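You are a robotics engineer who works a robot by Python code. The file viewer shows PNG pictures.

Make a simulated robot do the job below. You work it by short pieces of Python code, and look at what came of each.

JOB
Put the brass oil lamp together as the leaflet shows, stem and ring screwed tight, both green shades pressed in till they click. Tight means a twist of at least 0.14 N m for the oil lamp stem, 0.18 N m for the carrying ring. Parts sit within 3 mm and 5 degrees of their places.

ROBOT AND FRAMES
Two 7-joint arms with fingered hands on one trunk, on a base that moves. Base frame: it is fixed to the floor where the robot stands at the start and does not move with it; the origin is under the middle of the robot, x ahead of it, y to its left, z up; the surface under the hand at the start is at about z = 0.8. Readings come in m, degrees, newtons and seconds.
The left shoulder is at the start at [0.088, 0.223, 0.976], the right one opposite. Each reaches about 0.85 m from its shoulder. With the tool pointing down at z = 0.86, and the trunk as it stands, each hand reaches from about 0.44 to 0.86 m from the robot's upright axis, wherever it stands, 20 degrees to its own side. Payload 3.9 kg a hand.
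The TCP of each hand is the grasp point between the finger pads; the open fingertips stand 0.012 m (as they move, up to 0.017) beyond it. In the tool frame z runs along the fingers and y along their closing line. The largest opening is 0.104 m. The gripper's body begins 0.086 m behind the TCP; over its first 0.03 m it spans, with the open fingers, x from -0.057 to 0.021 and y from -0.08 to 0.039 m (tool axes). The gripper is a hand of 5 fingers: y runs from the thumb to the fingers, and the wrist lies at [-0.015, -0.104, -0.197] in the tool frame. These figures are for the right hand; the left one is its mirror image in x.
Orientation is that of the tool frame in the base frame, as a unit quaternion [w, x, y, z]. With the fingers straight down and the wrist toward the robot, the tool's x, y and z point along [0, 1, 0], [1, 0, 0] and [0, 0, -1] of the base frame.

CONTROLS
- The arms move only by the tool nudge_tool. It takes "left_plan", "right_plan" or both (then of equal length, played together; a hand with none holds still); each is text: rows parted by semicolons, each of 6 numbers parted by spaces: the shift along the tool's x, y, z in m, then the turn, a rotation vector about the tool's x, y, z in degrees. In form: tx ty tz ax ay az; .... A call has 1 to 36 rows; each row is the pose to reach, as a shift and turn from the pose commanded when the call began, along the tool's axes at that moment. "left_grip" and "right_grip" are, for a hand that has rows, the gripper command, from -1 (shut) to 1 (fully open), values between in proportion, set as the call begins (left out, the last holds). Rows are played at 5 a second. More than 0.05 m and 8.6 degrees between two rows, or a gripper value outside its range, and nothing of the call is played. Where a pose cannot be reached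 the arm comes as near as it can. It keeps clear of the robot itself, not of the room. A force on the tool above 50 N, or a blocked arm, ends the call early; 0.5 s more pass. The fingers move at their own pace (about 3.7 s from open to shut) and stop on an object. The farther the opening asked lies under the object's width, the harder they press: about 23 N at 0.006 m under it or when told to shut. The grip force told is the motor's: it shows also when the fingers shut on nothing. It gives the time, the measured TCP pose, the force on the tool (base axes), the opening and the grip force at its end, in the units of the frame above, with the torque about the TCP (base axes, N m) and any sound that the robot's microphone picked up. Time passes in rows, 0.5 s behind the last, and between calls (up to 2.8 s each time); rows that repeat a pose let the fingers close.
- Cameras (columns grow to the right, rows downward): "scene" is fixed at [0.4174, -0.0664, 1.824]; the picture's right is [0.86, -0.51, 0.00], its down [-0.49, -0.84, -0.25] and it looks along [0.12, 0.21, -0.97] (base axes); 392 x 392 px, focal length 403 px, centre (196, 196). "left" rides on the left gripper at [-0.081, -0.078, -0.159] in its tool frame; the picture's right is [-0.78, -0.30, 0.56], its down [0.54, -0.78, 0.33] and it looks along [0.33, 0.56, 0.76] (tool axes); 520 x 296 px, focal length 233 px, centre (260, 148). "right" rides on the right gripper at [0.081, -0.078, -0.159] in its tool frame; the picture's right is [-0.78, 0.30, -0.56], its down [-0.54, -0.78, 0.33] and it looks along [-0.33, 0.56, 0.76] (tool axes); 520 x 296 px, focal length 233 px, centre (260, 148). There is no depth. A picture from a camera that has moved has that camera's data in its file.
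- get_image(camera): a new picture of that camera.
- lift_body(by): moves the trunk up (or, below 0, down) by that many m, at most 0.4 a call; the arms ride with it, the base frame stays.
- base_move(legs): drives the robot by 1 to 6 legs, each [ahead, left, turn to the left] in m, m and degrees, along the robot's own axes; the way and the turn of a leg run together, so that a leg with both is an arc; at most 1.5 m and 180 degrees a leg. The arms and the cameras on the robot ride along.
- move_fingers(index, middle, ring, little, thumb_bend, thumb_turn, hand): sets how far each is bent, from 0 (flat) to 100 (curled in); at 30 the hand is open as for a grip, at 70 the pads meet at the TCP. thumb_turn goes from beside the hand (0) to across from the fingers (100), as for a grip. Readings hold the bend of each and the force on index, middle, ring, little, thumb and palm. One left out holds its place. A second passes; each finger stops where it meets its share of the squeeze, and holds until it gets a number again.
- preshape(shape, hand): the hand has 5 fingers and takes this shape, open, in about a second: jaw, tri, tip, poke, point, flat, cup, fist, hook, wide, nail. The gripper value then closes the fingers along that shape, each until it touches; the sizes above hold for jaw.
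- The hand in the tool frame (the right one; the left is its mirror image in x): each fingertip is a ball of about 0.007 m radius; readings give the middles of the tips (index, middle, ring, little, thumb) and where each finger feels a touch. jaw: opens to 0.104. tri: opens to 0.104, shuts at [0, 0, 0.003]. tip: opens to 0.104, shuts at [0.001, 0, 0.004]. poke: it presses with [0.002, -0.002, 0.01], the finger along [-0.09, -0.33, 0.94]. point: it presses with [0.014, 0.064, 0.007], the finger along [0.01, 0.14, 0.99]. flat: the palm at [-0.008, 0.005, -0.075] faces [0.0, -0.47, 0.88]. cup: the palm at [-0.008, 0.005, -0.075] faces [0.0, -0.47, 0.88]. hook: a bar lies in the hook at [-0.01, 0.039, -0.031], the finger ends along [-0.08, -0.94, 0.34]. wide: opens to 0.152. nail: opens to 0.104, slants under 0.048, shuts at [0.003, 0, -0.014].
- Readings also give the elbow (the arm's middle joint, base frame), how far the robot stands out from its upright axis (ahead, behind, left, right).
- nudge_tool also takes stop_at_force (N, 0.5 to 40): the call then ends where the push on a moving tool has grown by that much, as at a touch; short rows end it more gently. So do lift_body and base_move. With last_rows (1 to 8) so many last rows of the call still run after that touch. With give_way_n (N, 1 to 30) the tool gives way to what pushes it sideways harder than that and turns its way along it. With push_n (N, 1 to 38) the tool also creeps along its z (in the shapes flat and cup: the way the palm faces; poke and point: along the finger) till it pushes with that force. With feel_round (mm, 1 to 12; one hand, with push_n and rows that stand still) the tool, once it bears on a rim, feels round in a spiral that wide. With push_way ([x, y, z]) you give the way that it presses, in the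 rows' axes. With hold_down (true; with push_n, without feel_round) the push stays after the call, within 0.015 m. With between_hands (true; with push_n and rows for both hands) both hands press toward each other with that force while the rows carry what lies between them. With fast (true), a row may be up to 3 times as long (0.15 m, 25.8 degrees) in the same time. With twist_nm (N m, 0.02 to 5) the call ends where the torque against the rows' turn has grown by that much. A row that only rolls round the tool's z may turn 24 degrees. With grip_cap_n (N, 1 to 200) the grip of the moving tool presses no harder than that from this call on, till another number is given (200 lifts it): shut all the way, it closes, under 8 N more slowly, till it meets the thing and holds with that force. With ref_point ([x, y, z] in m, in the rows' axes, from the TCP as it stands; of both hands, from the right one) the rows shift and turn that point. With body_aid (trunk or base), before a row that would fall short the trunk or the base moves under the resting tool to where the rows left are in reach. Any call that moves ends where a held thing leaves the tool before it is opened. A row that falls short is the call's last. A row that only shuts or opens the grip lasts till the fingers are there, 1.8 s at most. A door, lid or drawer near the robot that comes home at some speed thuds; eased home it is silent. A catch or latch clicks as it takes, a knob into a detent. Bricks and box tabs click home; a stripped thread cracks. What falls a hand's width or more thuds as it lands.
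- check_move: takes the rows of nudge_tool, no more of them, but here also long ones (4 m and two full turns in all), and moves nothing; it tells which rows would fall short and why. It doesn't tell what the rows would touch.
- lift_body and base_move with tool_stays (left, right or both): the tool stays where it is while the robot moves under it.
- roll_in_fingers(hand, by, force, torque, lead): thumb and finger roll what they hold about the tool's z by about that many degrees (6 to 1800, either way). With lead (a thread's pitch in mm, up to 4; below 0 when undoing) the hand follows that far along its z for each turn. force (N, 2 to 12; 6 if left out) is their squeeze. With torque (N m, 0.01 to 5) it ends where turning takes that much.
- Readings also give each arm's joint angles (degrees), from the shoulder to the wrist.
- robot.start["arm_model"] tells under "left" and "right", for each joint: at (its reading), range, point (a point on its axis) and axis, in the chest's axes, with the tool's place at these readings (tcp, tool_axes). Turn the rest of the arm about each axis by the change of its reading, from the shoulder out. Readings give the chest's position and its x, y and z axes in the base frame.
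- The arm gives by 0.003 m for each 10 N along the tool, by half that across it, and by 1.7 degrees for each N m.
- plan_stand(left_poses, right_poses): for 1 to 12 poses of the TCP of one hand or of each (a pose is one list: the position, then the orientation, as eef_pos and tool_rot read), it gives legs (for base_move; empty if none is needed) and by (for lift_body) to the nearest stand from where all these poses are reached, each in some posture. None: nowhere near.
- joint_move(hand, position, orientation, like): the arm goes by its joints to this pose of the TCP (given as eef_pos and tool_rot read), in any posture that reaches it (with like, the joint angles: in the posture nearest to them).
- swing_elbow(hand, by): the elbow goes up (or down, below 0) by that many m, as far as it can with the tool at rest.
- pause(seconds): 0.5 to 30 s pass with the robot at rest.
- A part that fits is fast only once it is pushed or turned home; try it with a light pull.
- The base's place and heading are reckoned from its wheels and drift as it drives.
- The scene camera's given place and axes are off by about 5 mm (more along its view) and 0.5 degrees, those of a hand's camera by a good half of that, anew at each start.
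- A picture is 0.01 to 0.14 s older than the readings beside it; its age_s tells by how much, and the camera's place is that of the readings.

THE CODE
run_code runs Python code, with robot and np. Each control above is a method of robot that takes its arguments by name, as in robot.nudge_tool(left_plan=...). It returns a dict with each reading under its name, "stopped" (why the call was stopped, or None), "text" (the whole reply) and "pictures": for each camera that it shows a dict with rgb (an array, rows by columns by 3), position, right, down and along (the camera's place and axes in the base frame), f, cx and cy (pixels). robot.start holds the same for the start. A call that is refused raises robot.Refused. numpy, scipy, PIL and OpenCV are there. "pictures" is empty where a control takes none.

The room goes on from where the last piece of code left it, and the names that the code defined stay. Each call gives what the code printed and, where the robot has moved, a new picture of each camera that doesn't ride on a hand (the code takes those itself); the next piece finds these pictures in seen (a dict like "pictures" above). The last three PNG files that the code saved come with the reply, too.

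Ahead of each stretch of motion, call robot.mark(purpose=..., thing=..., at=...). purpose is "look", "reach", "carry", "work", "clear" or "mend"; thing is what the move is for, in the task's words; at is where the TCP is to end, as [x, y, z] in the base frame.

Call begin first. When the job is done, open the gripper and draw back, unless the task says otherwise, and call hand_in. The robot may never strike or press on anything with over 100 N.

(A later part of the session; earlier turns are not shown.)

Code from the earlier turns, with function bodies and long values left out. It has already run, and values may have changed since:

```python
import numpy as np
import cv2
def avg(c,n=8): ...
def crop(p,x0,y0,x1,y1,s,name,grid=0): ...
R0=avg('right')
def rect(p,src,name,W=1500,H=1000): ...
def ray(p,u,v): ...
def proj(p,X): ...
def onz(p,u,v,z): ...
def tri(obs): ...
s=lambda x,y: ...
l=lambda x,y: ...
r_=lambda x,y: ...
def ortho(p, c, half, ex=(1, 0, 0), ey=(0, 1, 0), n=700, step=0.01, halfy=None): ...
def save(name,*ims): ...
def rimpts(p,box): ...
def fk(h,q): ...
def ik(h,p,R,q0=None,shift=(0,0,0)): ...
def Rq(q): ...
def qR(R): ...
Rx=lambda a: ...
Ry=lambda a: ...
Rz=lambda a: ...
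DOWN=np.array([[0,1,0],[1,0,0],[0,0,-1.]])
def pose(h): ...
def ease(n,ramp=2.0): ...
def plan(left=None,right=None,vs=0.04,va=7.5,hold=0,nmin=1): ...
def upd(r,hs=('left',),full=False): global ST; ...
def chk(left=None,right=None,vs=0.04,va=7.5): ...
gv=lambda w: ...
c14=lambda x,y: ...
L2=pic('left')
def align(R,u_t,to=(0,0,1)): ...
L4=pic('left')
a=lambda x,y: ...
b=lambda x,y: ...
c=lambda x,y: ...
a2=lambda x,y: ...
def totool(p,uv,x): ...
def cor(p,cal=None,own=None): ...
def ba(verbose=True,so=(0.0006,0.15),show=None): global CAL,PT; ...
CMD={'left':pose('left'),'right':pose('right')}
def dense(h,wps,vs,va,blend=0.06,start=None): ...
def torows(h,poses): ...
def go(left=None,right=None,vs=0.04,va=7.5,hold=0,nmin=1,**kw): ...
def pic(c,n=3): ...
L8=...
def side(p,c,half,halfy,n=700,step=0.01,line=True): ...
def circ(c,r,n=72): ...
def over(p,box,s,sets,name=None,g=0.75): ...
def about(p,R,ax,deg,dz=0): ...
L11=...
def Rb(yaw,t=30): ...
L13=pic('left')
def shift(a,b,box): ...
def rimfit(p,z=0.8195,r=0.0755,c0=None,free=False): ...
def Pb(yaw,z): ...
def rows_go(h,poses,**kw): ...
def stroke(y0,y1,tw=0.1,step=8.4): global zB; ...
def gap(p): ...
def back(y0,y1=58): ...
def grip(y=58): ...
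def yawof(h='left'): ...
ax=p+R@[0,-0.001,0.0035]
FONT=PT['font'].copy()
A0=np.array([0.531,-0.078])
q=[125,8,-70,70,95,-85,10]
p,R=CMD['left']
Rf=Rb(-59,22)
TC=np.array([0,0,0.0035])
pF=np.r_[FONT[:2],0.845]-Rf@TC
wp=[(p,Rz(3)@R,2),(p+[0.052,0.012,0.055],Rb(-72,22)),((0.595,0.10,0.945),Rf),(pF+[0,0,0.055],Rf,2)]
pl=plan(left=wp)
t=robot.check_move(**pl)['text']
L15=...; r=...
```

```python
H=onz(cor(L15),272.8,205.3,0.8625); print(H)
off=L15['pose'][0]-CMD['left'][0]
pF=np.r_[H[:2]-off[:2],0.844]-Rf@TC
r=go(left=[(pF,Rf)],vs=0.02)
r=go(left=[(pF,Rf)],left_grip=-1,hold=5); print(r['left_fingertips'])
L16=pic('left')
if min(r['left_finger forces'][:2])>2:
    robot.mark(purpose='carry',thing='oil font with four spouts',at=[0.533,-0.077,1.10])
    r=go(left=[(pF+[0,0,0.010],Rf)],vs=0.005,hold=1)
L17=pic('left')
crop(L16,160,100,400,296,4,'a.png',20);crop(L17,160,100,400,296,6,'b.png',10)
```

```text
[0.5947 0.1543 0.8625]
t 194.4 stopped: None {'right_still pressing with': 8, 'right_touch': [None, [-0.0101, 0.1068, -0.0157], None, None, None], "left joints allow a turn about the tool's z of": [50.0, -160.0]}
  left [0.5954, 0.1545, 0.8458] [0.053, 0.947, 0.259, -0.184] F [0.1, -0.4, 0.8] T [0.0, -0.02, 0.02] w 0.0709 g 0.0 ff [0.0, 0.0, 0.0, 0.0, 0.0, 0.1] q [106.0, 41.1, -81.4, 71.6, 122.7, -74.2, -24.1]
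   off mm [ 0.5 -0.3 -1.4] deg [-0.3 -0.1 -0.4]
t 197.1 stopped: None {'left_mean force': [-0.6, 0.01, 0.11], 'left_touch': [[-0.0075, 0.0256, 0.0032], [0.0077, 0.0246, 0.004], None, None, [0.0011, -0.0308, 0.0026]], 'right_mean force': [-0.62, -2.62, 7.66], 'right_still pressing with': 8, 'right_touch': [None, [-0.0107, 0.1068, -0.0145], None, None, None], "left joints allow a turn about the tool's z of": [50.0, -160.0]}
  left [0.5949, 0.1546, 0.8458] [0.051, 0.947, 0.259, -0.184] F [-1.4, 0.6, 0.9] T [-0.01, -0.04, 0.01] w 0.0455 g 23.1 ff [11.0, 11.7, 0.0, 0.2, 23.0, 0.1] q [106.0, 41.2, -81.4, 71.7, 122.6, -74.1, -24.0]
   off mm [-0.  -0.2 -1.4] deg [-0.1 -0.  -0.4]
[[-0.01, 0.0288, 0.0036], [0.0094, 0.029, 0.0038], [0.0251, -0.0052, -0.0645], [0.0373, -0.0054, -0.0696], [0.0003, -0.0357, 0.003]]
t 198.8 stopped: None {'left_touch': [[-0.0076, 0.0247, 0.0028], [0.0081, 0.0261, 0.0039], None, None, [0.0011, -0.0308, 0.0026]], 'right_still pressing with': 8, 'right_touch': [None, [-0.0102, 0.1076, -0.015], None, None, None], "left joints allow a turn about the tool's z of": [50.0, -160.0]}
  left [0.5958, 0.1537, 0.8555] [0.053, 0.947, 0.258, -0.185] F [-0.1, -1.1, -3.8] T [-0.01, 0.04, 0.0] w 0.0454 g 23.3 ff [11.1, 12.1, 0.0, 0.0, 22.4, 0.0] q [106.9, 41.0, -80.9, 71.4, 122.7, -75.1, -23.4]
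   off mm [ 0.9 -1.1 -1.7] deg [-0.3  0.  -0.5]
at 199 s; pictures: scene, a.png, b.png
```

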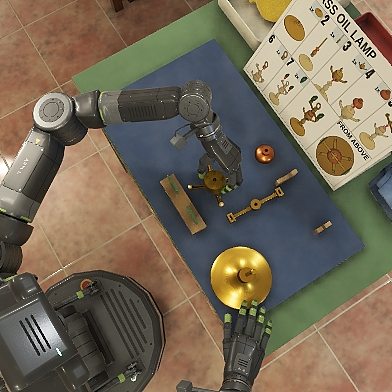

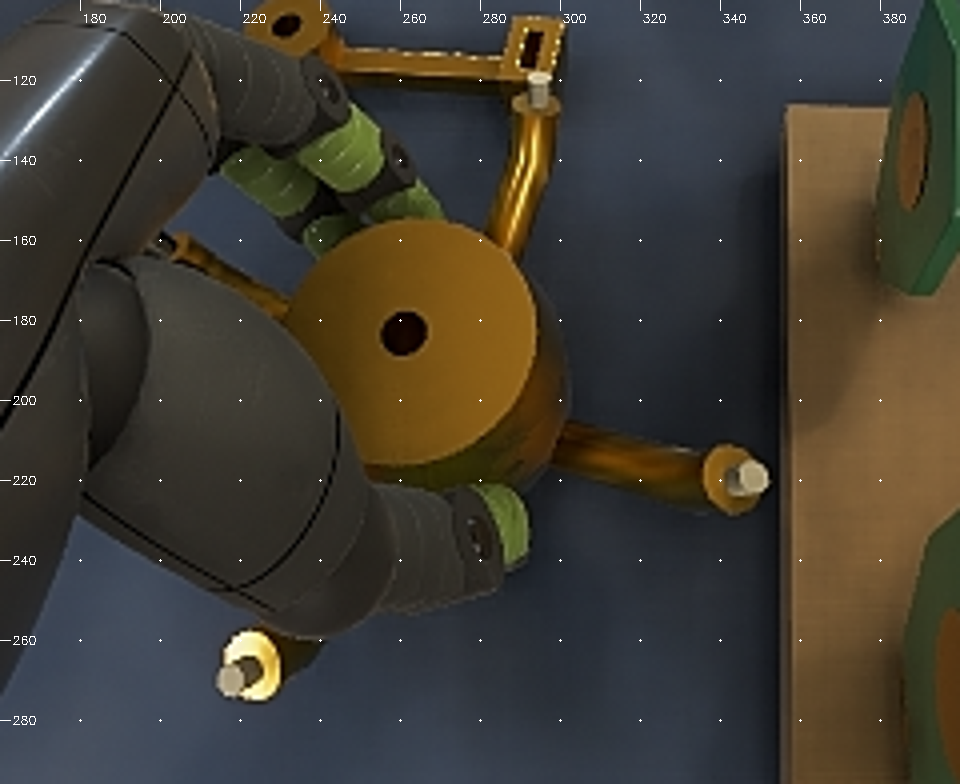

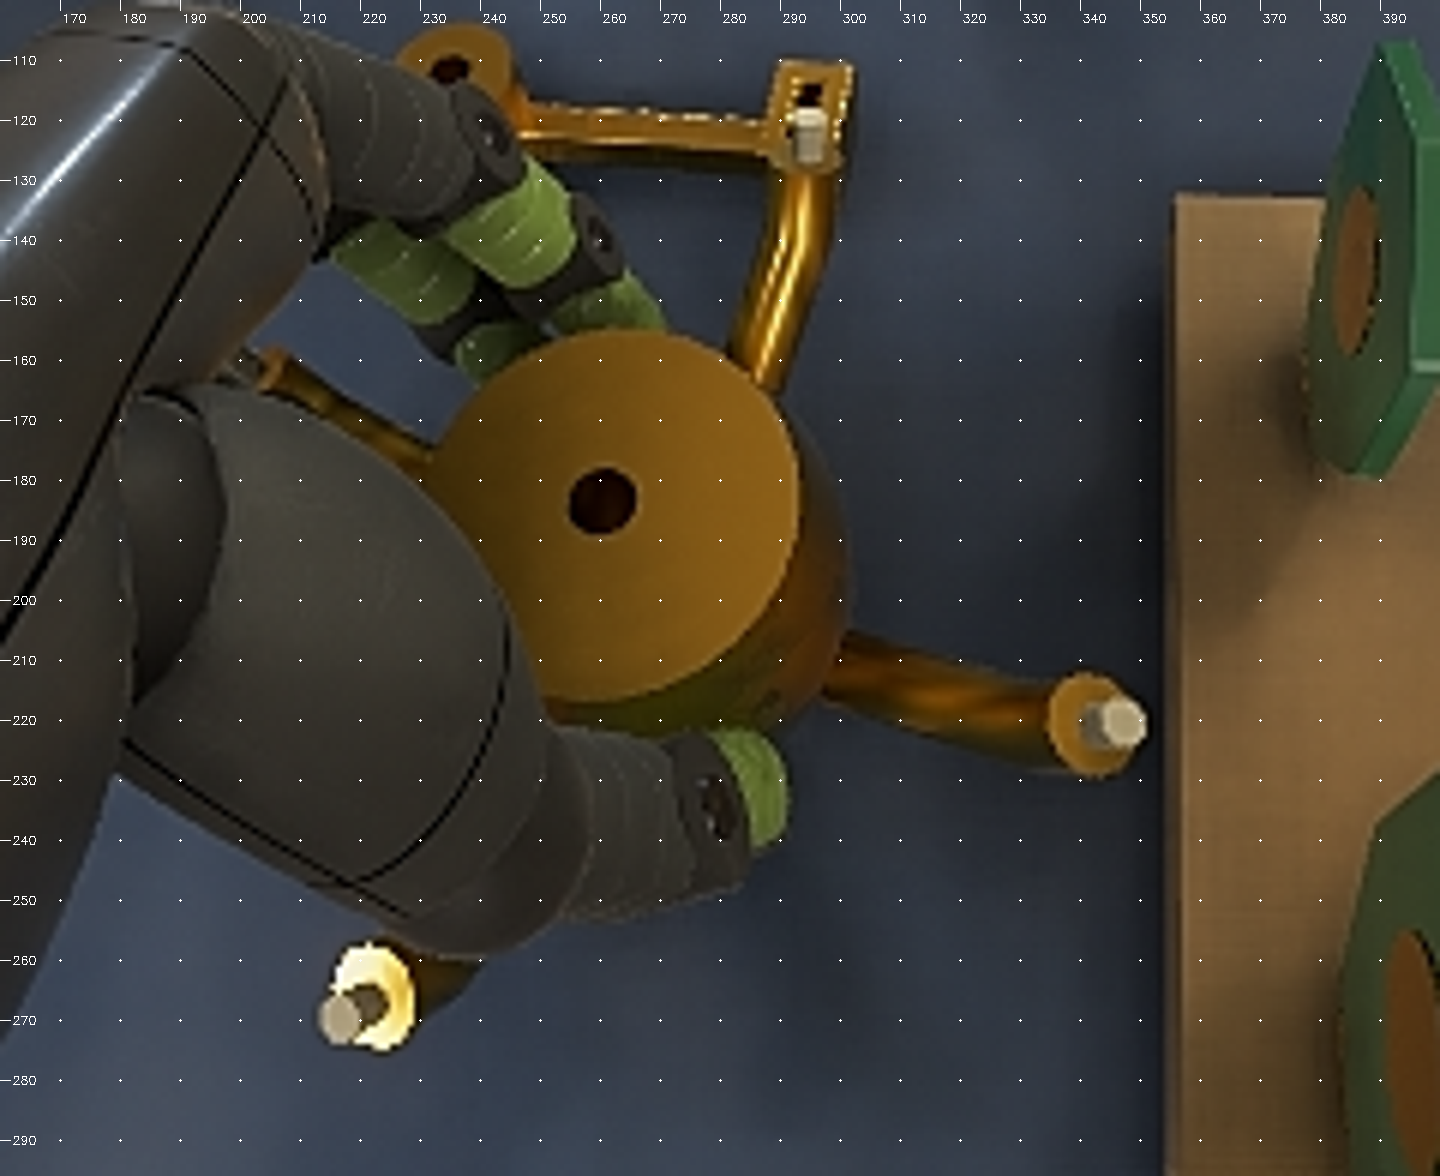

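```python
p,R=L16['pose']; H=onz(cor(L16),260.7,183.2,0.8625); h_t=R.T@(H-p); u_t=R.T@[0,0,1.]; print(H,h_t,u_t)
dR=pose('left')[1]@CMD['left'][1].T
RfL=Rz(-11)@Rf
ROD=np.array([0.5335,-0.0765,1.052])
pI=ROD+[0,0,0.0485+0.008]-RfL@h_t-[0.0015,0,0]
pV=pI+[0.0,0.07,0.004]
robot.mark(purpose='carry',thing='oil font with four spouts',at=pI.tolist())
r=go(left=[(pF+[0.005,-0.005,0.09],Rf),(pV+[0.01,0.04,0],RfL),(pV,RfL)],vs=0.035,hold=2)
L18=pic('left'); S18=pic('scene',6); fit=rimfit(L18,c0=ROD[:2]); print(fit,L18['pose'][0],CMD['left'][0])
over(L18,(200,90,400,296),6,[circ(np.r_[fit[0][:2],0.933],0.016),circ(np.r_[fit[0][:2],1.052],0.003,12)],'a.png')
```

```text
[0.5935 0.1555 0.8625] [-0.0077 -0.0012 -0.0163] [-0.3753  0.0029 -0.9269]
t 202.6 stopped: None {'left_mean force': [-0.07, -0.28, -3.19], 'left_touch': [[-0.0088, 0.0245, 0.0027], [0.0083, 0.0268, 0.0045], None, None, [0.0027, -0.0306, 0.0028]], 'right_mean force': [-0.86, -2.63, 8.19], 'right_still pressing with': 8, 'right_touch': [None, [-0.01, 0.1064, -0.0144], None, None, None], "left joints allow a turn about the tool's z of": [30.0, -110.0]}
  left [0.5323, -0.006, 1.0927] [0.034, 0.967, 0.169, -0.189] F [0.1, 1.1, -2.4] T [0.0, 0.0, -0.01] w 0.0454 g 23.0 ff [11.1, 12.1, 0.0, 0.0, 22.3, 0.1] q [130.5, 15.1, -76.1, 53.7, 131.2, -90.9, -9.5]
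   off mm [-1.1  1.3 -1.8] deg [-0.1  0.1 -0.2]
(array([ 0.5332, -0.0771,  0.077 ]), 44, np.float64(0.00034785923817111445)) [ 0.5331 -0.0064  1.0946] [ 0.5334 -0.0073  1.0945]
at 203 s; pictures: scene, a.png
```

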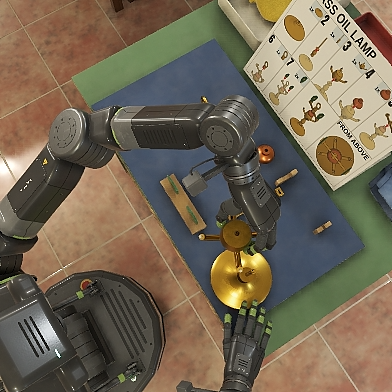

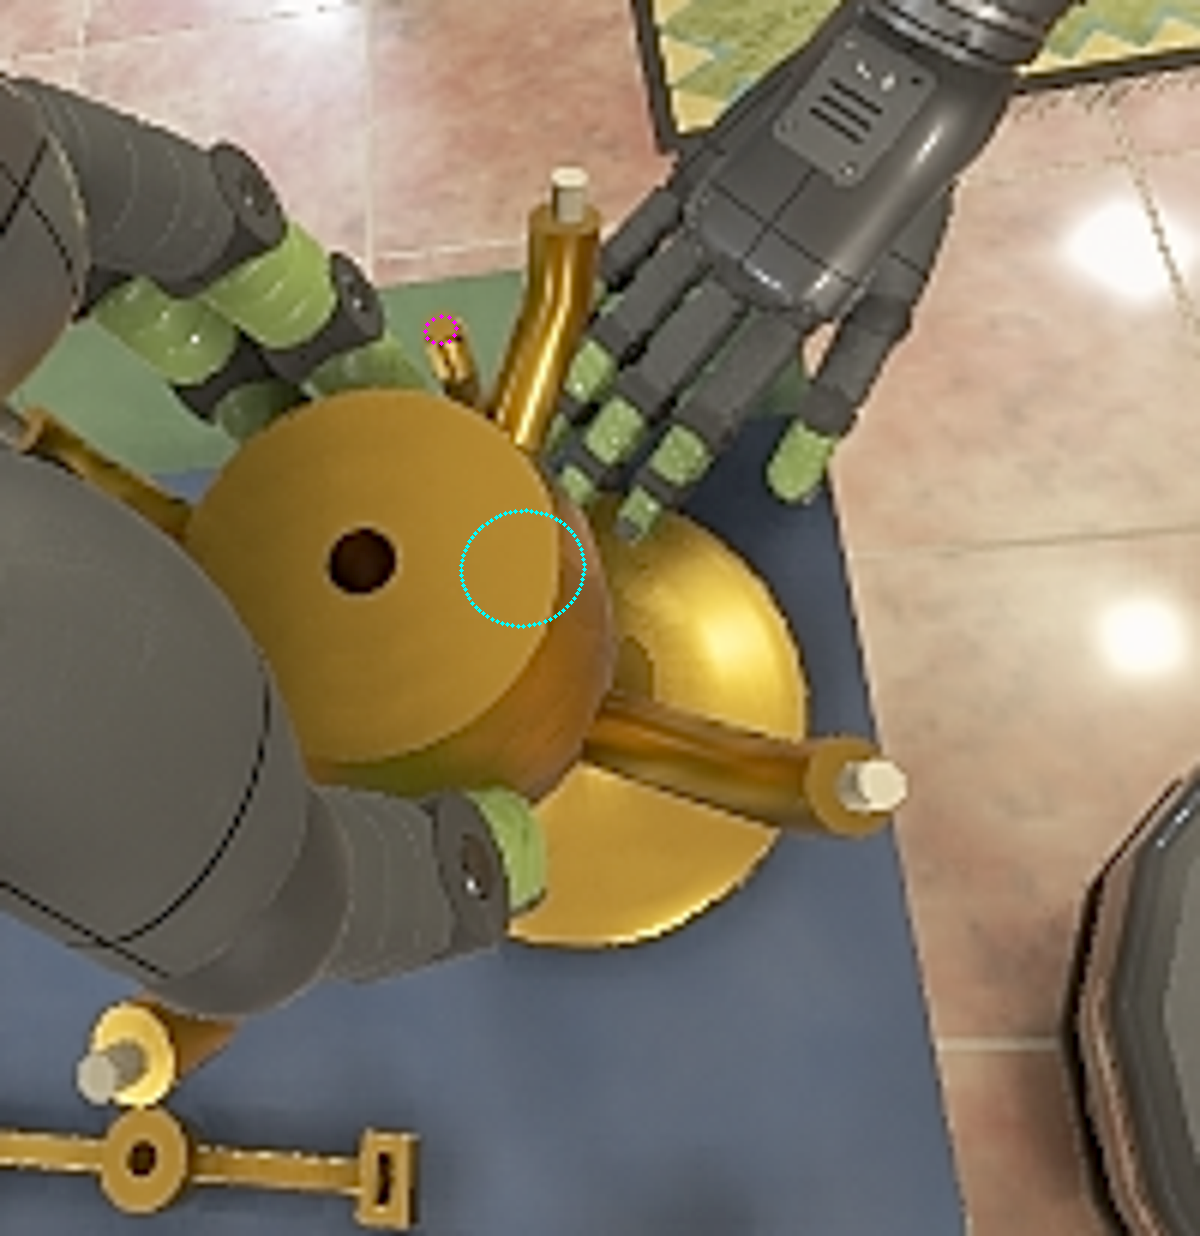

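```python
p,R=L18['pose']; H=p+R@h_t; T_=onz(cor(L18),273.7,145.3,1.052); print(H,T_,R@u_t)
fs=rimfit(S18,c0=ROD[:2]); print(fs)
over(S18,(215,215,275,290),18,[circ(H,0.0245),circ(H,0.0046,16),circ(T_,0.004,12),circ(np.r_[fs[0][:2],0.933],0.016)],'a.png',g=0.6)
over(L18,(255,130,295,165),22,[circ(T_,0.003,12)],'b.png')
```

```text
[ 0.5317 -0.0056  1.1126] [ 0.5331 -0.0767  1.052 ] [-0.0023 -0.0032  1.    ]
(array([ 0.5317, -0.0784,  0.0761]), 66, np.float64(0.0007796352777548244))
at 203 s; pictures: a.png, b.png
```

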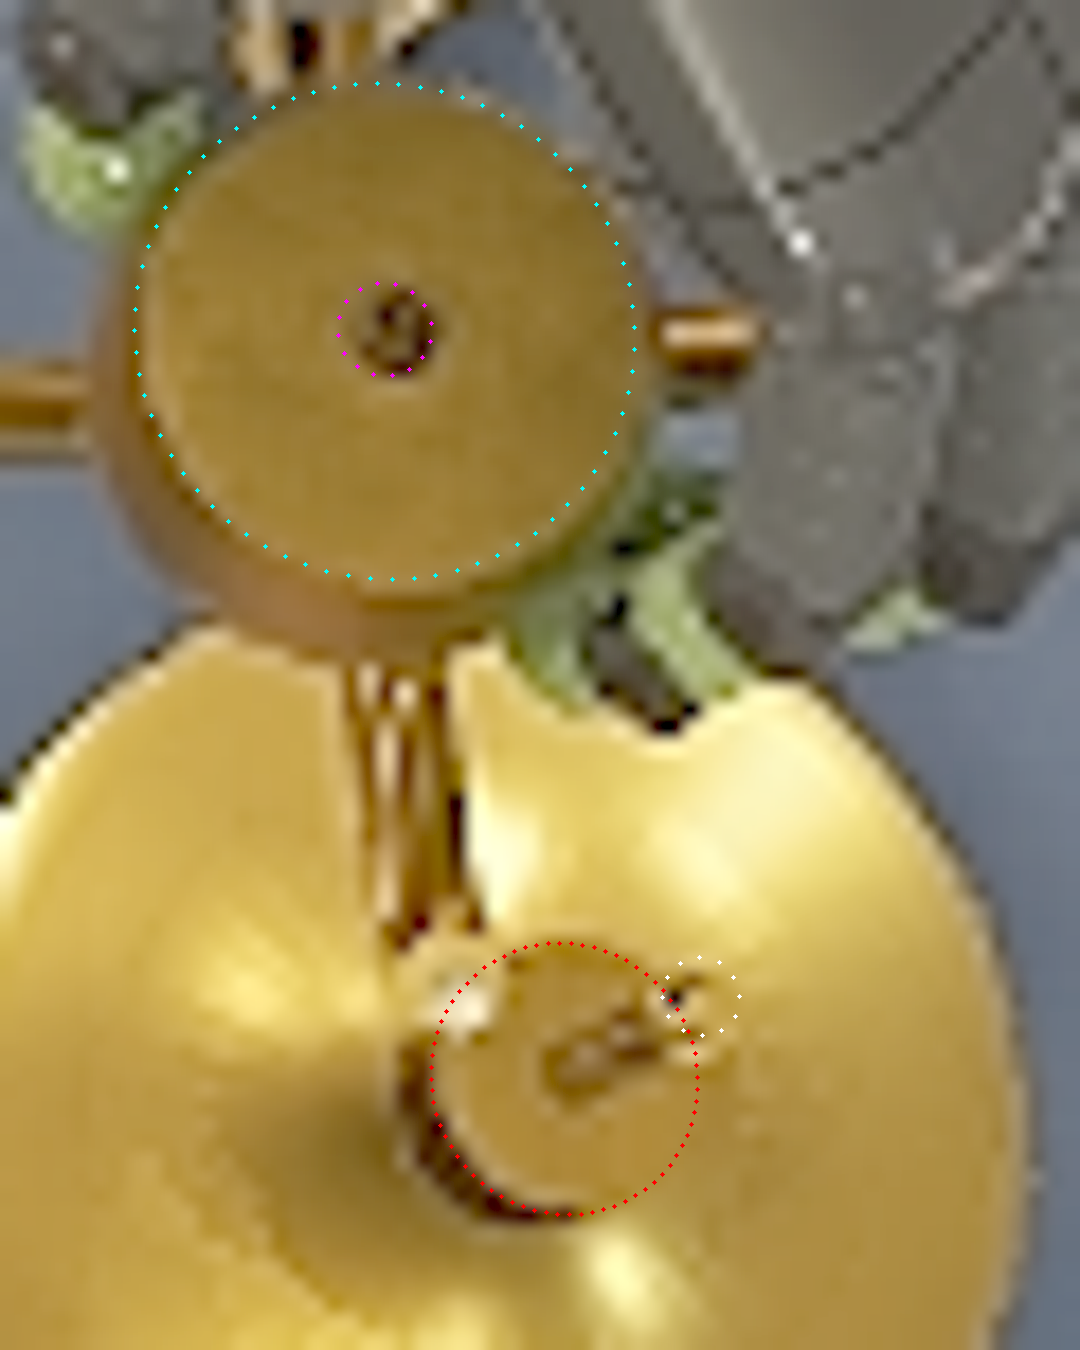

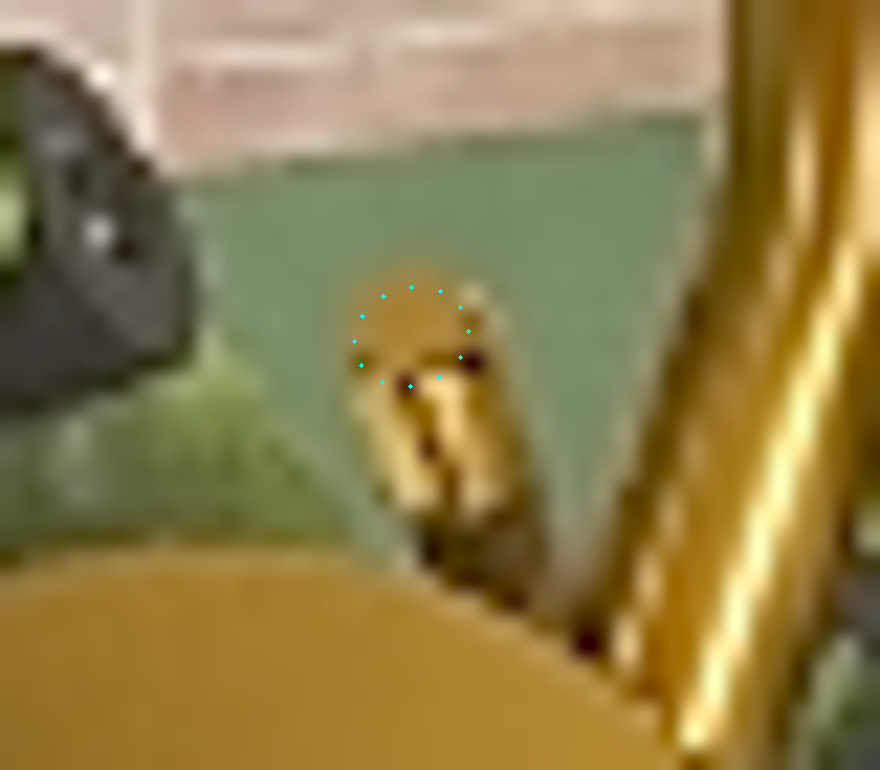

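```python
p,R=CMD['left']; pI=p+[0.0007,-0.0720,-0.008]
r=go(left=[(pI+[0,0,0.006],R),(pI,R,1)],vs=0.03,hold=2)
L19=pic('left'); S19=pic('scene',6)
def darkc(p,uv,rad):
    x0,y0=int(uv[0]-rad-2),int(uv[1]-rad-2); n=int(2*rad+5)
    g=cv2.resize(p['rgb'][y0:y0+n,x0:x0+n,0].astype(np.float32),None,fx=8,fy=8,interpolation=cv2.INTER_CUBIC)
    X,Y=np.meshgrid(x0+(np.arange(8*n)+.5)/8,y0+(np.arange(8*n)+.5)/8); c=np.array(uv,float)
    for i in range(4):
        d=np.hypot(X-c[0],Y-c[1]); bg=np.median(g[(d>rad-1)&(d<rad)]); m=(d<rad)&(g<bg-0.4*(bg-g[d<rad].min())); c=np.array([X[m].mean(),Y[m].mean()])
    return c
p,R=L19['pose']; H=p+R@h_t
c=darkc(S19,proj(cor(S19),H),5); print('left',H,rimfit(L19,c0=ROD[:2]),'scene',onz(cor(S19),*c,H[2]),darkc(L19,(260.4,183.3),9))
over(S19,(215,225,295,305),12,[circ(H,0.0245),circ(np.r_[0.532,-0.0783,H[2]],0.0046,16)],'a.png',g=0.6)
over(L19,(200,110,400,296),6,[circ(np.r_[H[:2],0.933],0.016),circ(np.r_[H[:2],0.8195],0.0762,200)],'b.png')
```

```text
t 204.3 stopped: None {'left_mean force': [-0.17, -0.09, -3.54], 'left_touch': [[-0.0079, 0.0255, 0.0032], [0.0075, 0.0251, 0.0042], None, None, [0.001, -0.0315, 0.0032]], 'right_mean force': [0.61, -1.86, 8.08], 'right_still pressing with': 8, 'right_touch': [None, [-0.0101, 0.1055, -0.0158], None, None, None], "left joints allow a turn about the tool's z of": [30.0, -90.0]}
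  left [0.5327, -0.0782, 1.0868] [0.034, 0.967, 0.169, -0.189] F [-0.5, 0.2, -2.6] T [-0.01, -0.02, -0.01] w 0.0454 g 22.9 ff [11.4, 11.7, 0.1, 0.1, 22.2, 0.1] q [131.5, 5.1, -77.3, 46.7, 130.7, -87.6, -8.5]
   off mm [-1.4  1.1  0.3] deg [-0.1  0.1 -0.2]
left [ 0.5331 -0.0771  1.104 ] (array([ 0.5331, -0.0773,  0.0767]), 42, np.float64(0.0015301390792782736)) scene [ 0.5336 -0.0783  1.104 ] [260.4903 183.4759]
at 204 s; pictures: scene, a.png, b.png
```

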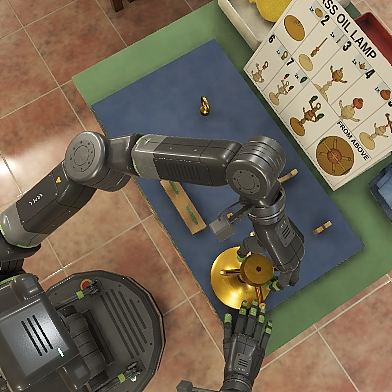

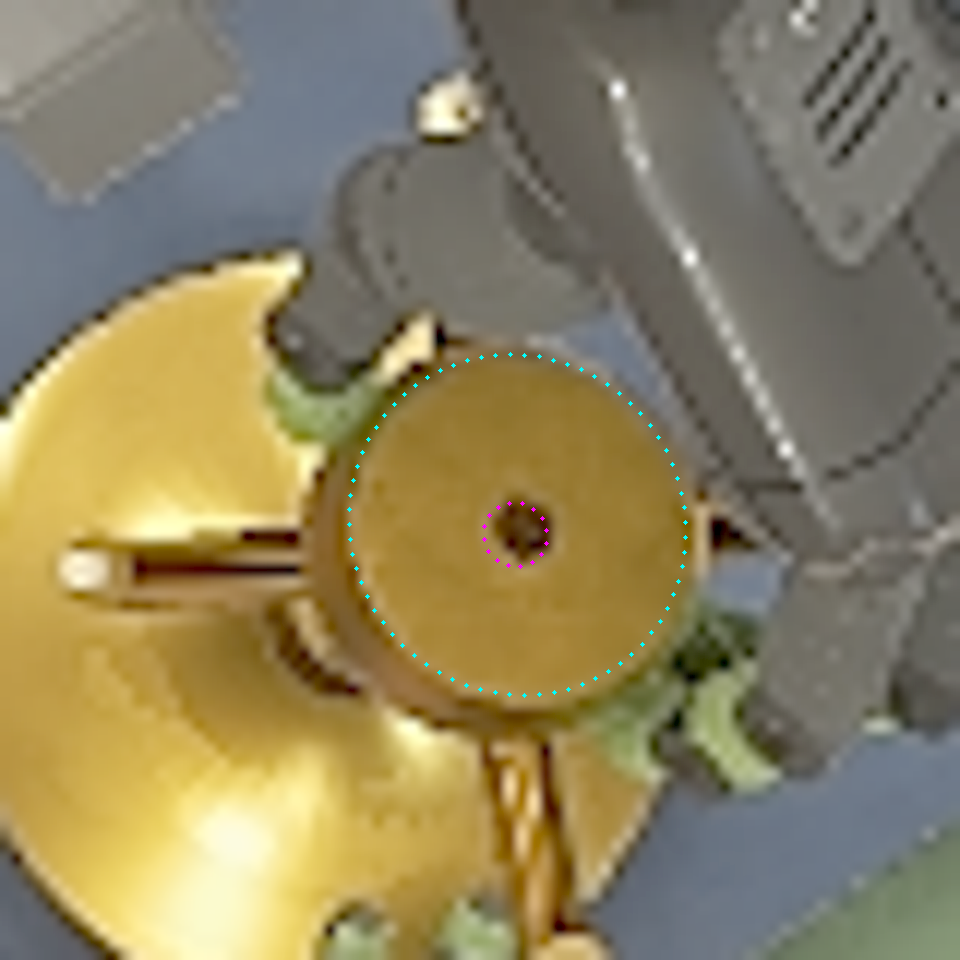

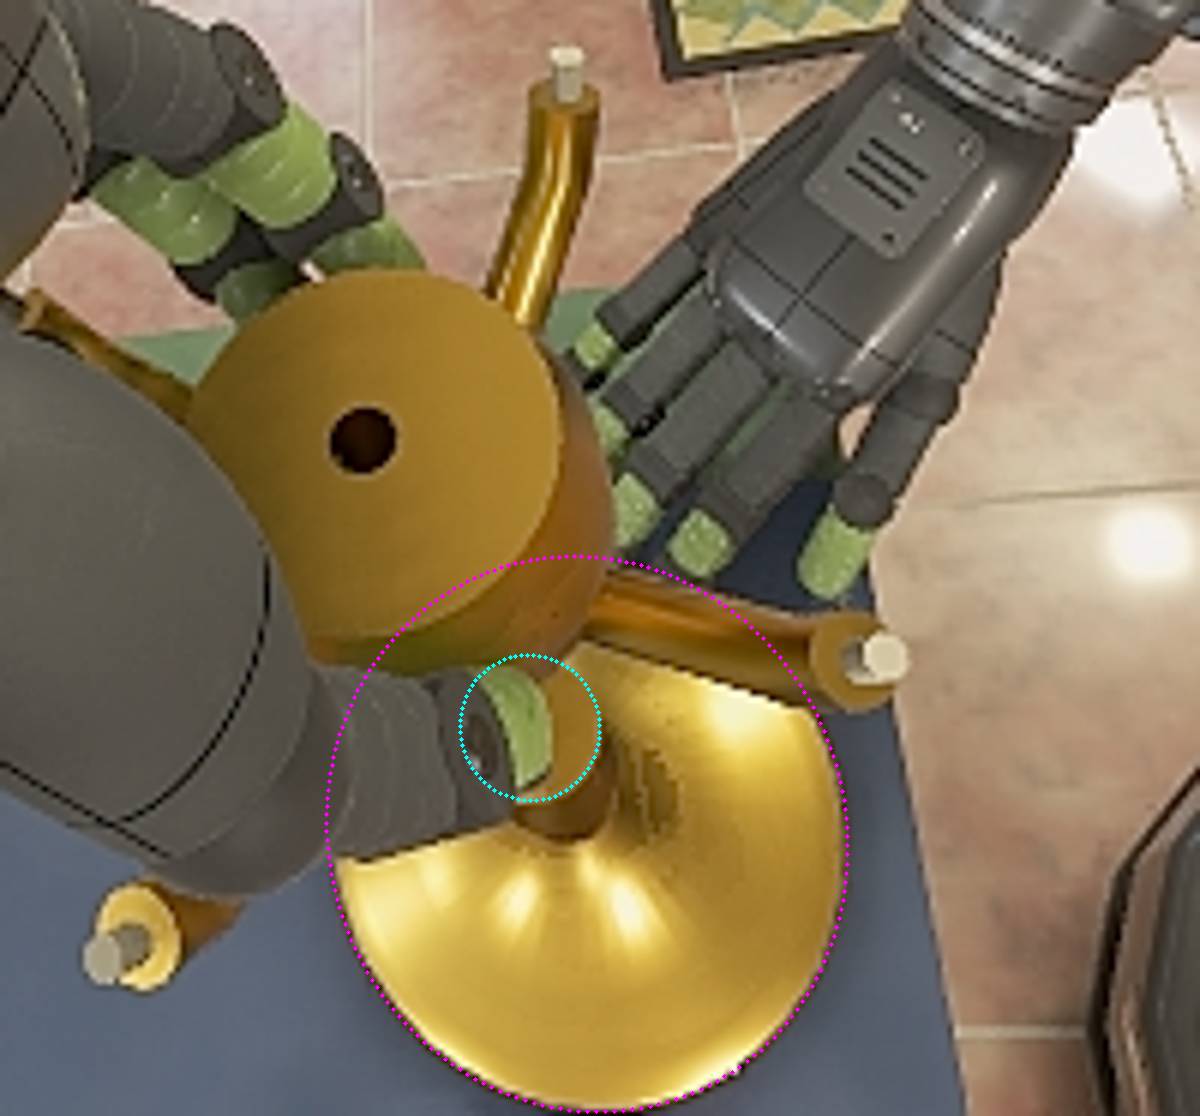

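```python
p,R=CMD['left']; p=p+[-0.0005,-0.0002,0]
robot.mark(purpose='carry',thing='oil font with four spouts',at=(p-[0,0,0.1225]).tolist())
ds=list(np.arange(0.002,0.0101,0.002))+list(np.arange(0.015,0.1201,0.005))+[0.122,0.124,0.126,0.128]
r=rows_go('left',[(p-[0,0,d],R) for d in ds],stop_at_force=6)
L20=pic('left'); pp,RR=L20['pose']; print(pp+RR@h_t)
crop(L20,160,80,400,296,5,'a.png',20)
```

```text
t 210.8 stopped: stopped in row 30 (left hand): the force on the tool changed by as much as was asked; the commanded pose now lies on the row's line, as far along as the tool got {'left_touch': [[-0.0075, 0.0248, 0.0028], [0.0088, 0.0253, 0.0039], None, None, [0.0012, -0.0318, 0.0036]], 'right_still pressing with': 8, 'right_touch': [None, [-0.0101, 0.1069, -0.0151], None, None, None], "left joints allow a turn about the tool's z of": [50.0, -110.0], 'stopped in row 30 (left hand)': "the force on the tool changed by as much as was asked; the commanded pose now lies on the row's line, as far along as the tool got"}
  left [0.5327, -0.0786, 0.9647] [0.034, 0.967, 0.17, -0.189] F [1.9, 2.1, -1.6] T [-0.02, 0.0, -0.03] w 0.0449 g 22.8 ff [10.8, 11.9, 0.0, 0.0, 22.6, 0.0] q [120.5, 13.6, -81.9, 67.5, 126.1, -73.0, -6.8]
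   off mm [-0.9  0.9  6.2] yaw -70.0
[ 0.5314 -0.0783  0.9841]
at 211 s; pictures: scene, a.png
```

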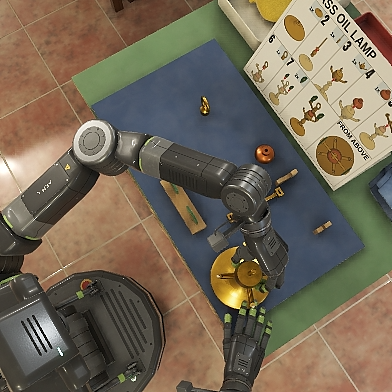

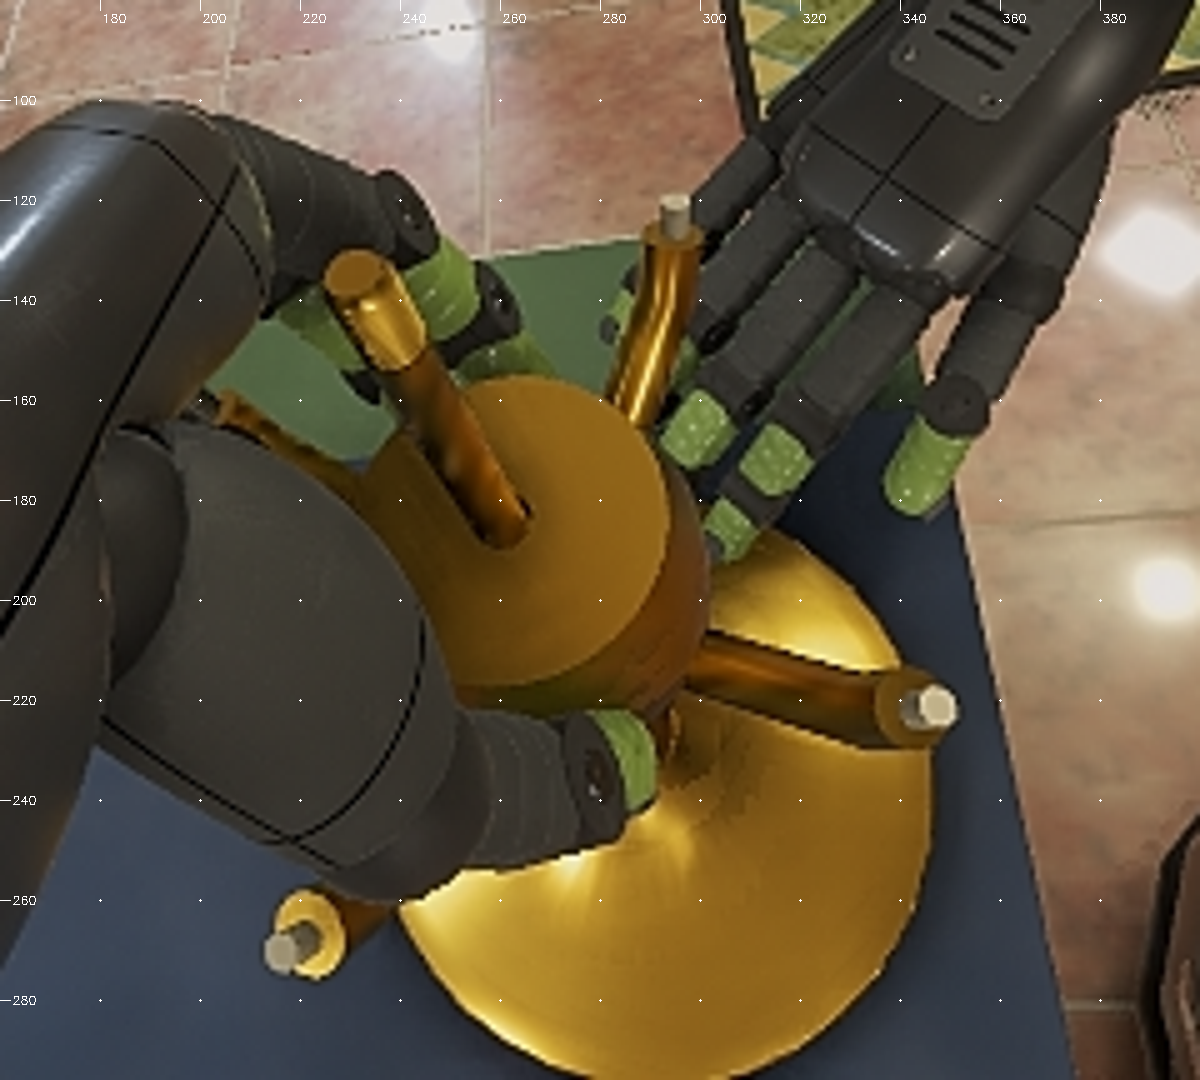

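```python
pp,RR=L20['pose']; H=pp+RR@h_t; o,d=ray(cor(L20),231.3,134); s_=((H-o)[:2]@d[:2])/(d[:2]@d[:2]); print(o+s_*d-H)
CAP=PT['cap'].copy()
save('a.png',side(L2,CAP-[0,0,0.015],0.04,0.03,n=700),side(L4,CAP-[0,0,0.015],0.04,0.03,n=700))
save('b.png',side(L8,PT['bar']-[0,0,0.01],0.09,0.03,n=1400))
```

```text
[0.0004 0.0002 0.0677]
ex [ 0.9557 -0.2945  0.    ] mm/px 0.11428571428571428
ex [ 0.9298 -0.3681  0.    ] mm/px 0.11428571428571428
ex [ 0.2531 -0.9674  0.    ] mm/px 0.12857142857142856
at 211 s; pictures: a.png, b.png
```

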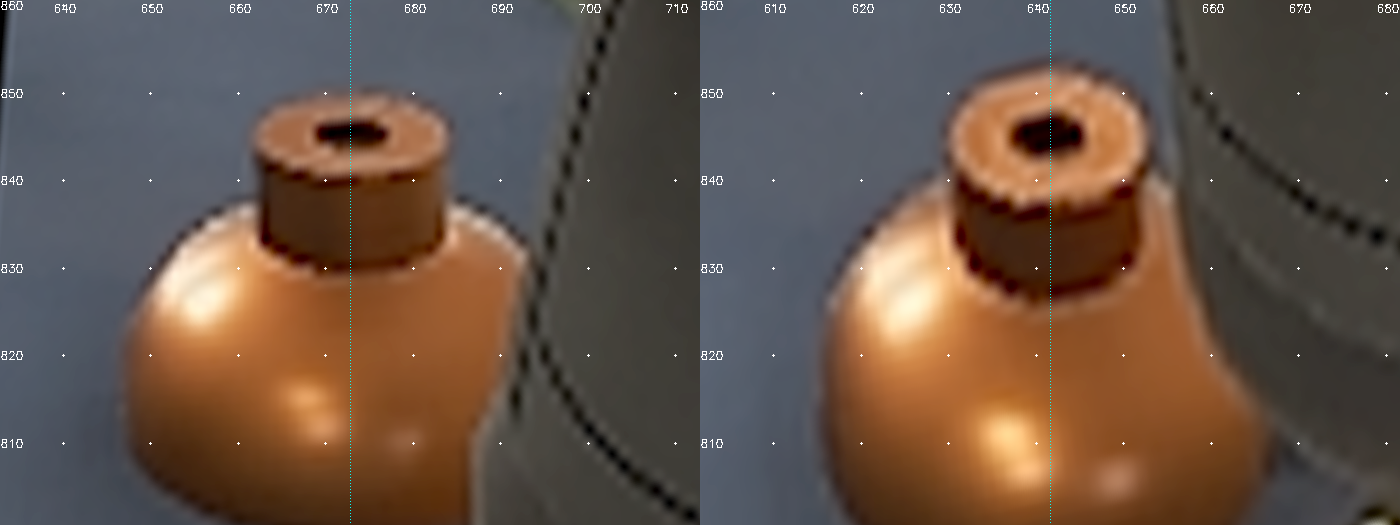

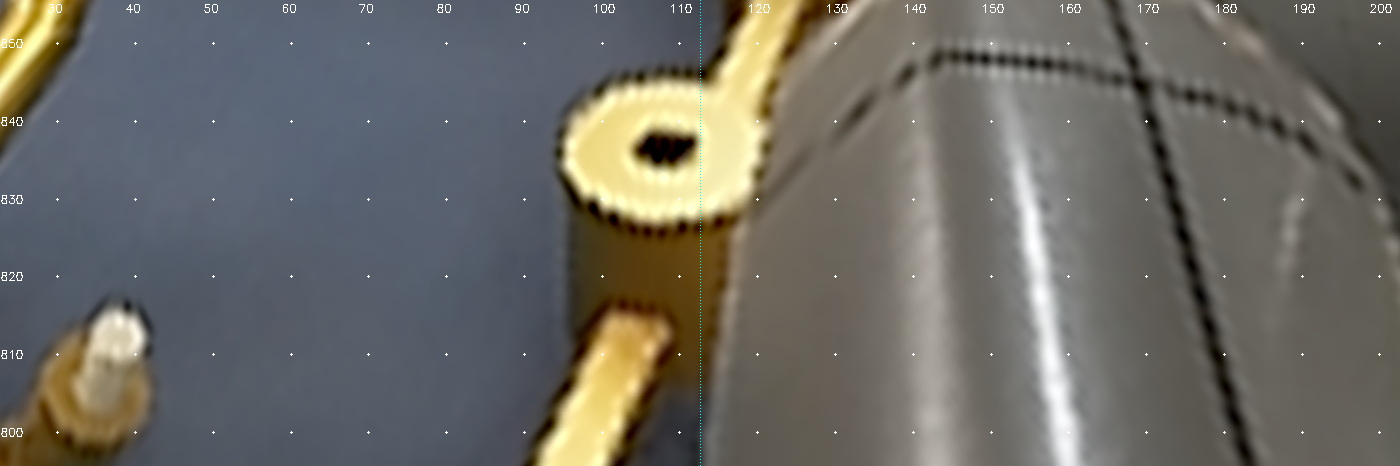

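```python
p,R=pose('left'); p=p+[0.0009,-0.0009,0]; R=RfL; CMD['left']=(p,R)
Rc=Rb(-25,10)
pC=np.r_[CAP[:2],0.8405]-Rc@TC
wp=[(p,R,3),(p+[0.002,0,0.04],R,2),(p+[0.05,0.03,0.075],Rb(-64,20)),(pC+[-0.02,-0.02,0.10],Rc),(pC+[0,0,0.04],Rc,2)]
pl=plan(left=wp); t=robot.check_move(**pl)['text']; print(t)
if 'every row is in reach' in t:
    robot.mark(purpose='reach',thing='copper cap',at=pC.tolist())
    r=go(left=wp,left_grip=gv(0.066),hold=1)
    L21=pic('left'); S21=pic('scene',6)
    over(L21,(200,120,360,270),7,[circ(CAP,0.011),circ(CAP-[0,0,0.032],0.0245)],'a.png')
    c=darkc(L21,proj(cor(L21),CAP),8); H=onz(cor(L21),*c,0.8455); print(c,H,L21['pose'][0]-CMD['left'][0])
    fs=rimfit(S21,c0=ROD[:2]); print(fs)
    save('b.png',ortho(S21,np.r_[fs[0][:2],0.983],0.09,n=900))
```

```text
every row is in reach
left fingertips at the last pose, as now bent (base frame): [[0.776, 0.139, 0.882], [0.783, 0.154, 0.879], [0.764, 0.194, 0.945], [0.768, 0.206, 0.947], [0.72, 0.174, 0.881]]
t 215.7 stopped: None {'right_still pressing with': 8, 'right_touch': [None, [-0.0097, 0.1068, -0.0155], None, None, None], "left joints allow a turn about the tool's z of": [20.0, -80.0]}
  left [0.7528, 0.1595, 0.884] [0.047, 0.842, 0.532, -0.076] F [1.3, 1.0, 0.1] T [0.0, 0.01, -0.01] w 0.0658 g 0.1 ff [0.0, 0.0, 0.0, 0.0, 0.1, 0.1] q [117.2, 23.6, -93.8, 43.8, 109.4, -61.8, -4.0]
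   off mm [-0.7 -0.9  0.1] deg [-0.2  0.2 -0.4]
[278.7638 201.8574] [0.7543 0.1617 0.8455] [-0.0002  0.0004  0.0012]
(array([ 0.5318, -0.0783,  0.0762]), 83, np.float64(0.0007272012422482018))
at 216 s; pictures: scene, a.png, b.png
```

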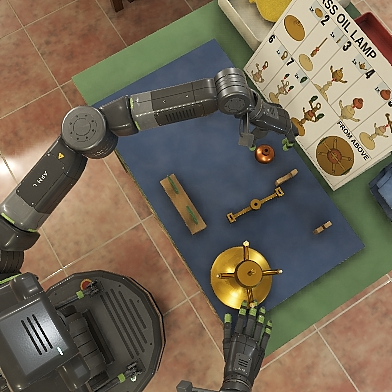

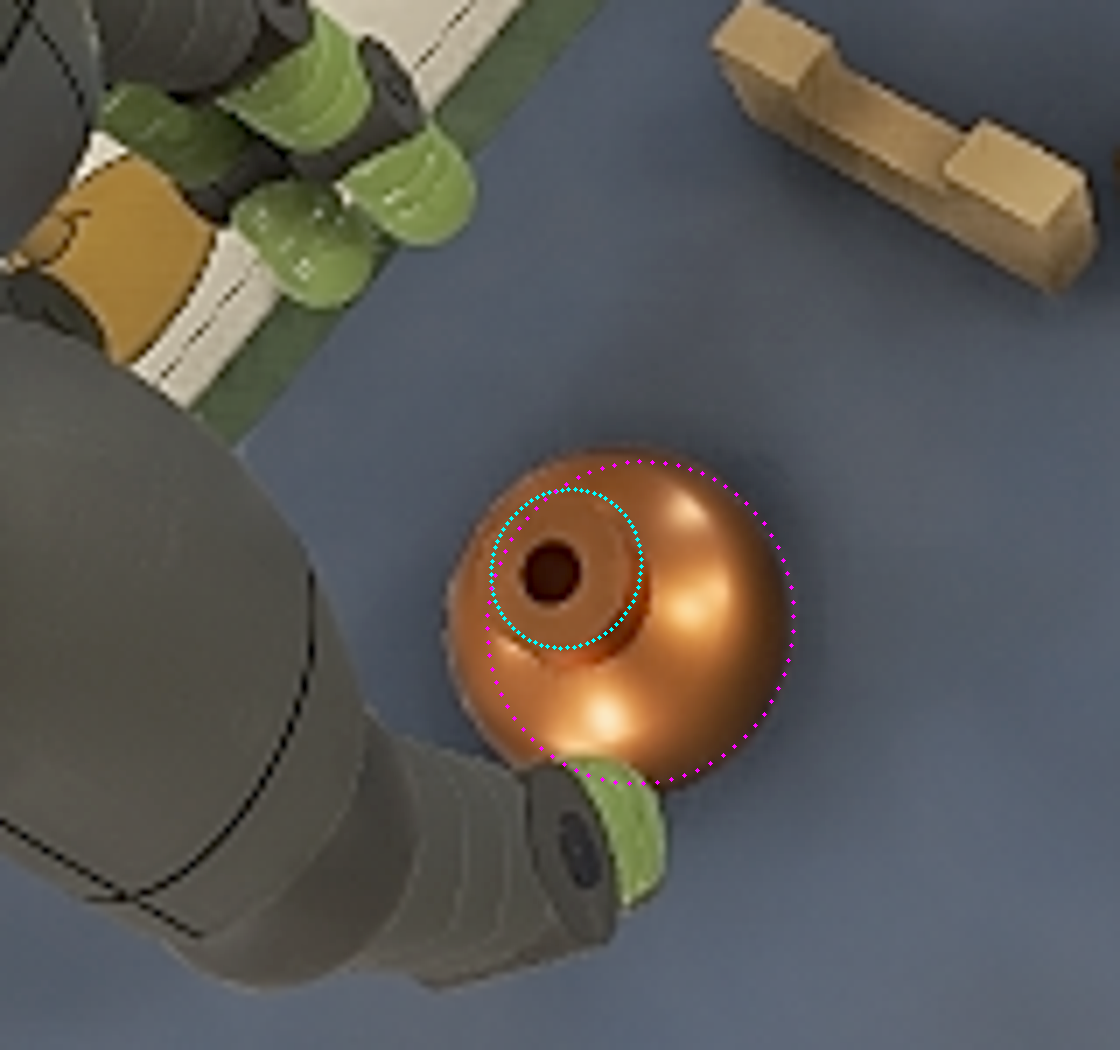

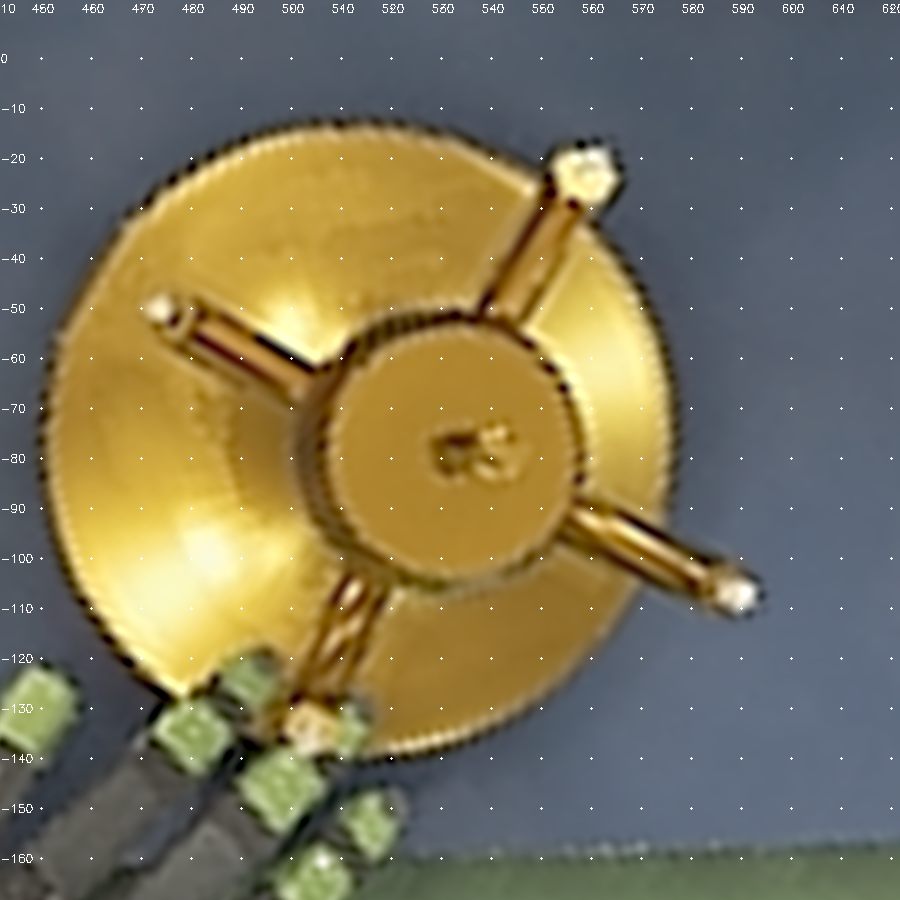

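```python
off=L21['pose'][0]-CMD['left'][0]
pC=np.r_[H[:2]-off[:2]-[0.0002,0.0002],0.8405]-Rc@TC
r=go(left=[(pC,Rc)],left_grip=gv(0.03),nmin=5)
r=go(left=[(pC,Rc)],left_grip=-1,grip_cap_n=14,hold=4); print(r['left_fingertips'])
L22=pic('left')
if min(r['left_finger forces'][:2])>1.5:
    robot.mark(purpose='carry',thing='copper cap',at=[0.533,-0.078,1.085])
    r=go(left=[(pC+[0,0,0.010],Rc)],vs=0.005,hold=1)
L23=pic('left')
crop(L22,200,130,340,260,6,'a.png',20);crop(L23,200,130,340,260,6,'b.png',20)
```

```text
t 217.2 stopped: None {'right_still pressing with': 8, 'right_touch': [None, [-0.0102, 0.1073, -0.015], None, None, None], "left joints allow a turn about the tool's z of": [20.0, -80.0]}
  left [0.7543, 0.1596, 0.8445] [0.047, 0.842, 0.532, -0.076] F [0.0, 0.1, 0.6] T [0.01, -0.01, -0.02] w 0.0277 g 0.0 ff [0.0, 0.0, 0.0, 0.0, 0.4, 0.0] q [113.3, 24.8, -93.4, 46.1, 107.6, -58.1, -3.8]
   off mm [-0.3 -2.   0.6] deg [-0.2  0.2 -0.4]
t 219.6 stopped: None {'left_mean force': [0.36, -0.33, 0.87], 'left_touch': [[-0.0053, 0.0084, 0.0027], [0.0083, 0.0121, 0.0064], None, None, [0.0012, -0.0086, 0.0026]], 'right_mean force': [-0.76, -2.68, 7.6], 'right_still pressing with': 8, 'right_touch': [None, [-0.01, 0.1068, -0.0154], None, None, None], "left joints allow a turn about the tool's z of": [20.0, -80.0]}
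  left [0.7539, 0.1597, 0.8466] [0.047, 0.841, 0.533, -0.076] F [0.2, -1.8, 2.0] T [-0.02, -0.07, -0.04] w 0.0132 g 14.4 ff [4.7, 10.2, 0.0, 0.0, 12.5, 0.1] q [113.3, 24.8, -93.4, 46.1, 107.6, -58.0, -3.8]
   off mm [-0.7 -1.9  2.7] deg [-0.2  0.2 -0.3]
[[-0.0092, 0.0102, 0.004], [0.0097, 0.0152, 0.0031], [0.025, -0.0056, -0.0654], [0.0364, -0.0072, -0.0697], [-0.0001, -0.015, 0.003]]
t 221.2 stopped: None {'left_touch': [[-0.0048, 0.0079, 0.0036], [0.0094, 0.0112, 0.0033], None, None, [0.0006, -0.0086, 0.003]], 'right_still pressing with': 8, 'right_touch': [None, [-0.0092, 0.1076, -0.0144], None, None, None], "left joints allow a turn about the tool's z of": [20.0, -80.0]}
  left [0.7551, 0.161, 0.8539] [0.047, 0.841, 0.533, -0.076] F [0.4, -0.3, -0.4] T [-0.01, -0.01, 0.0] w 0.0132 g 14.6 ff [4.5, 8.8, 0.0, 0.1, 12.4, 0.1] q [114.1, 24.5, -93.0, 45.5, 107.6, -59.2, -3.8]
   off mm [ 0.5 -0.6 -0. ] deg [-0.2  0.2 -0.3]
at 221 s; pictures: scene, a.png, b.png
```

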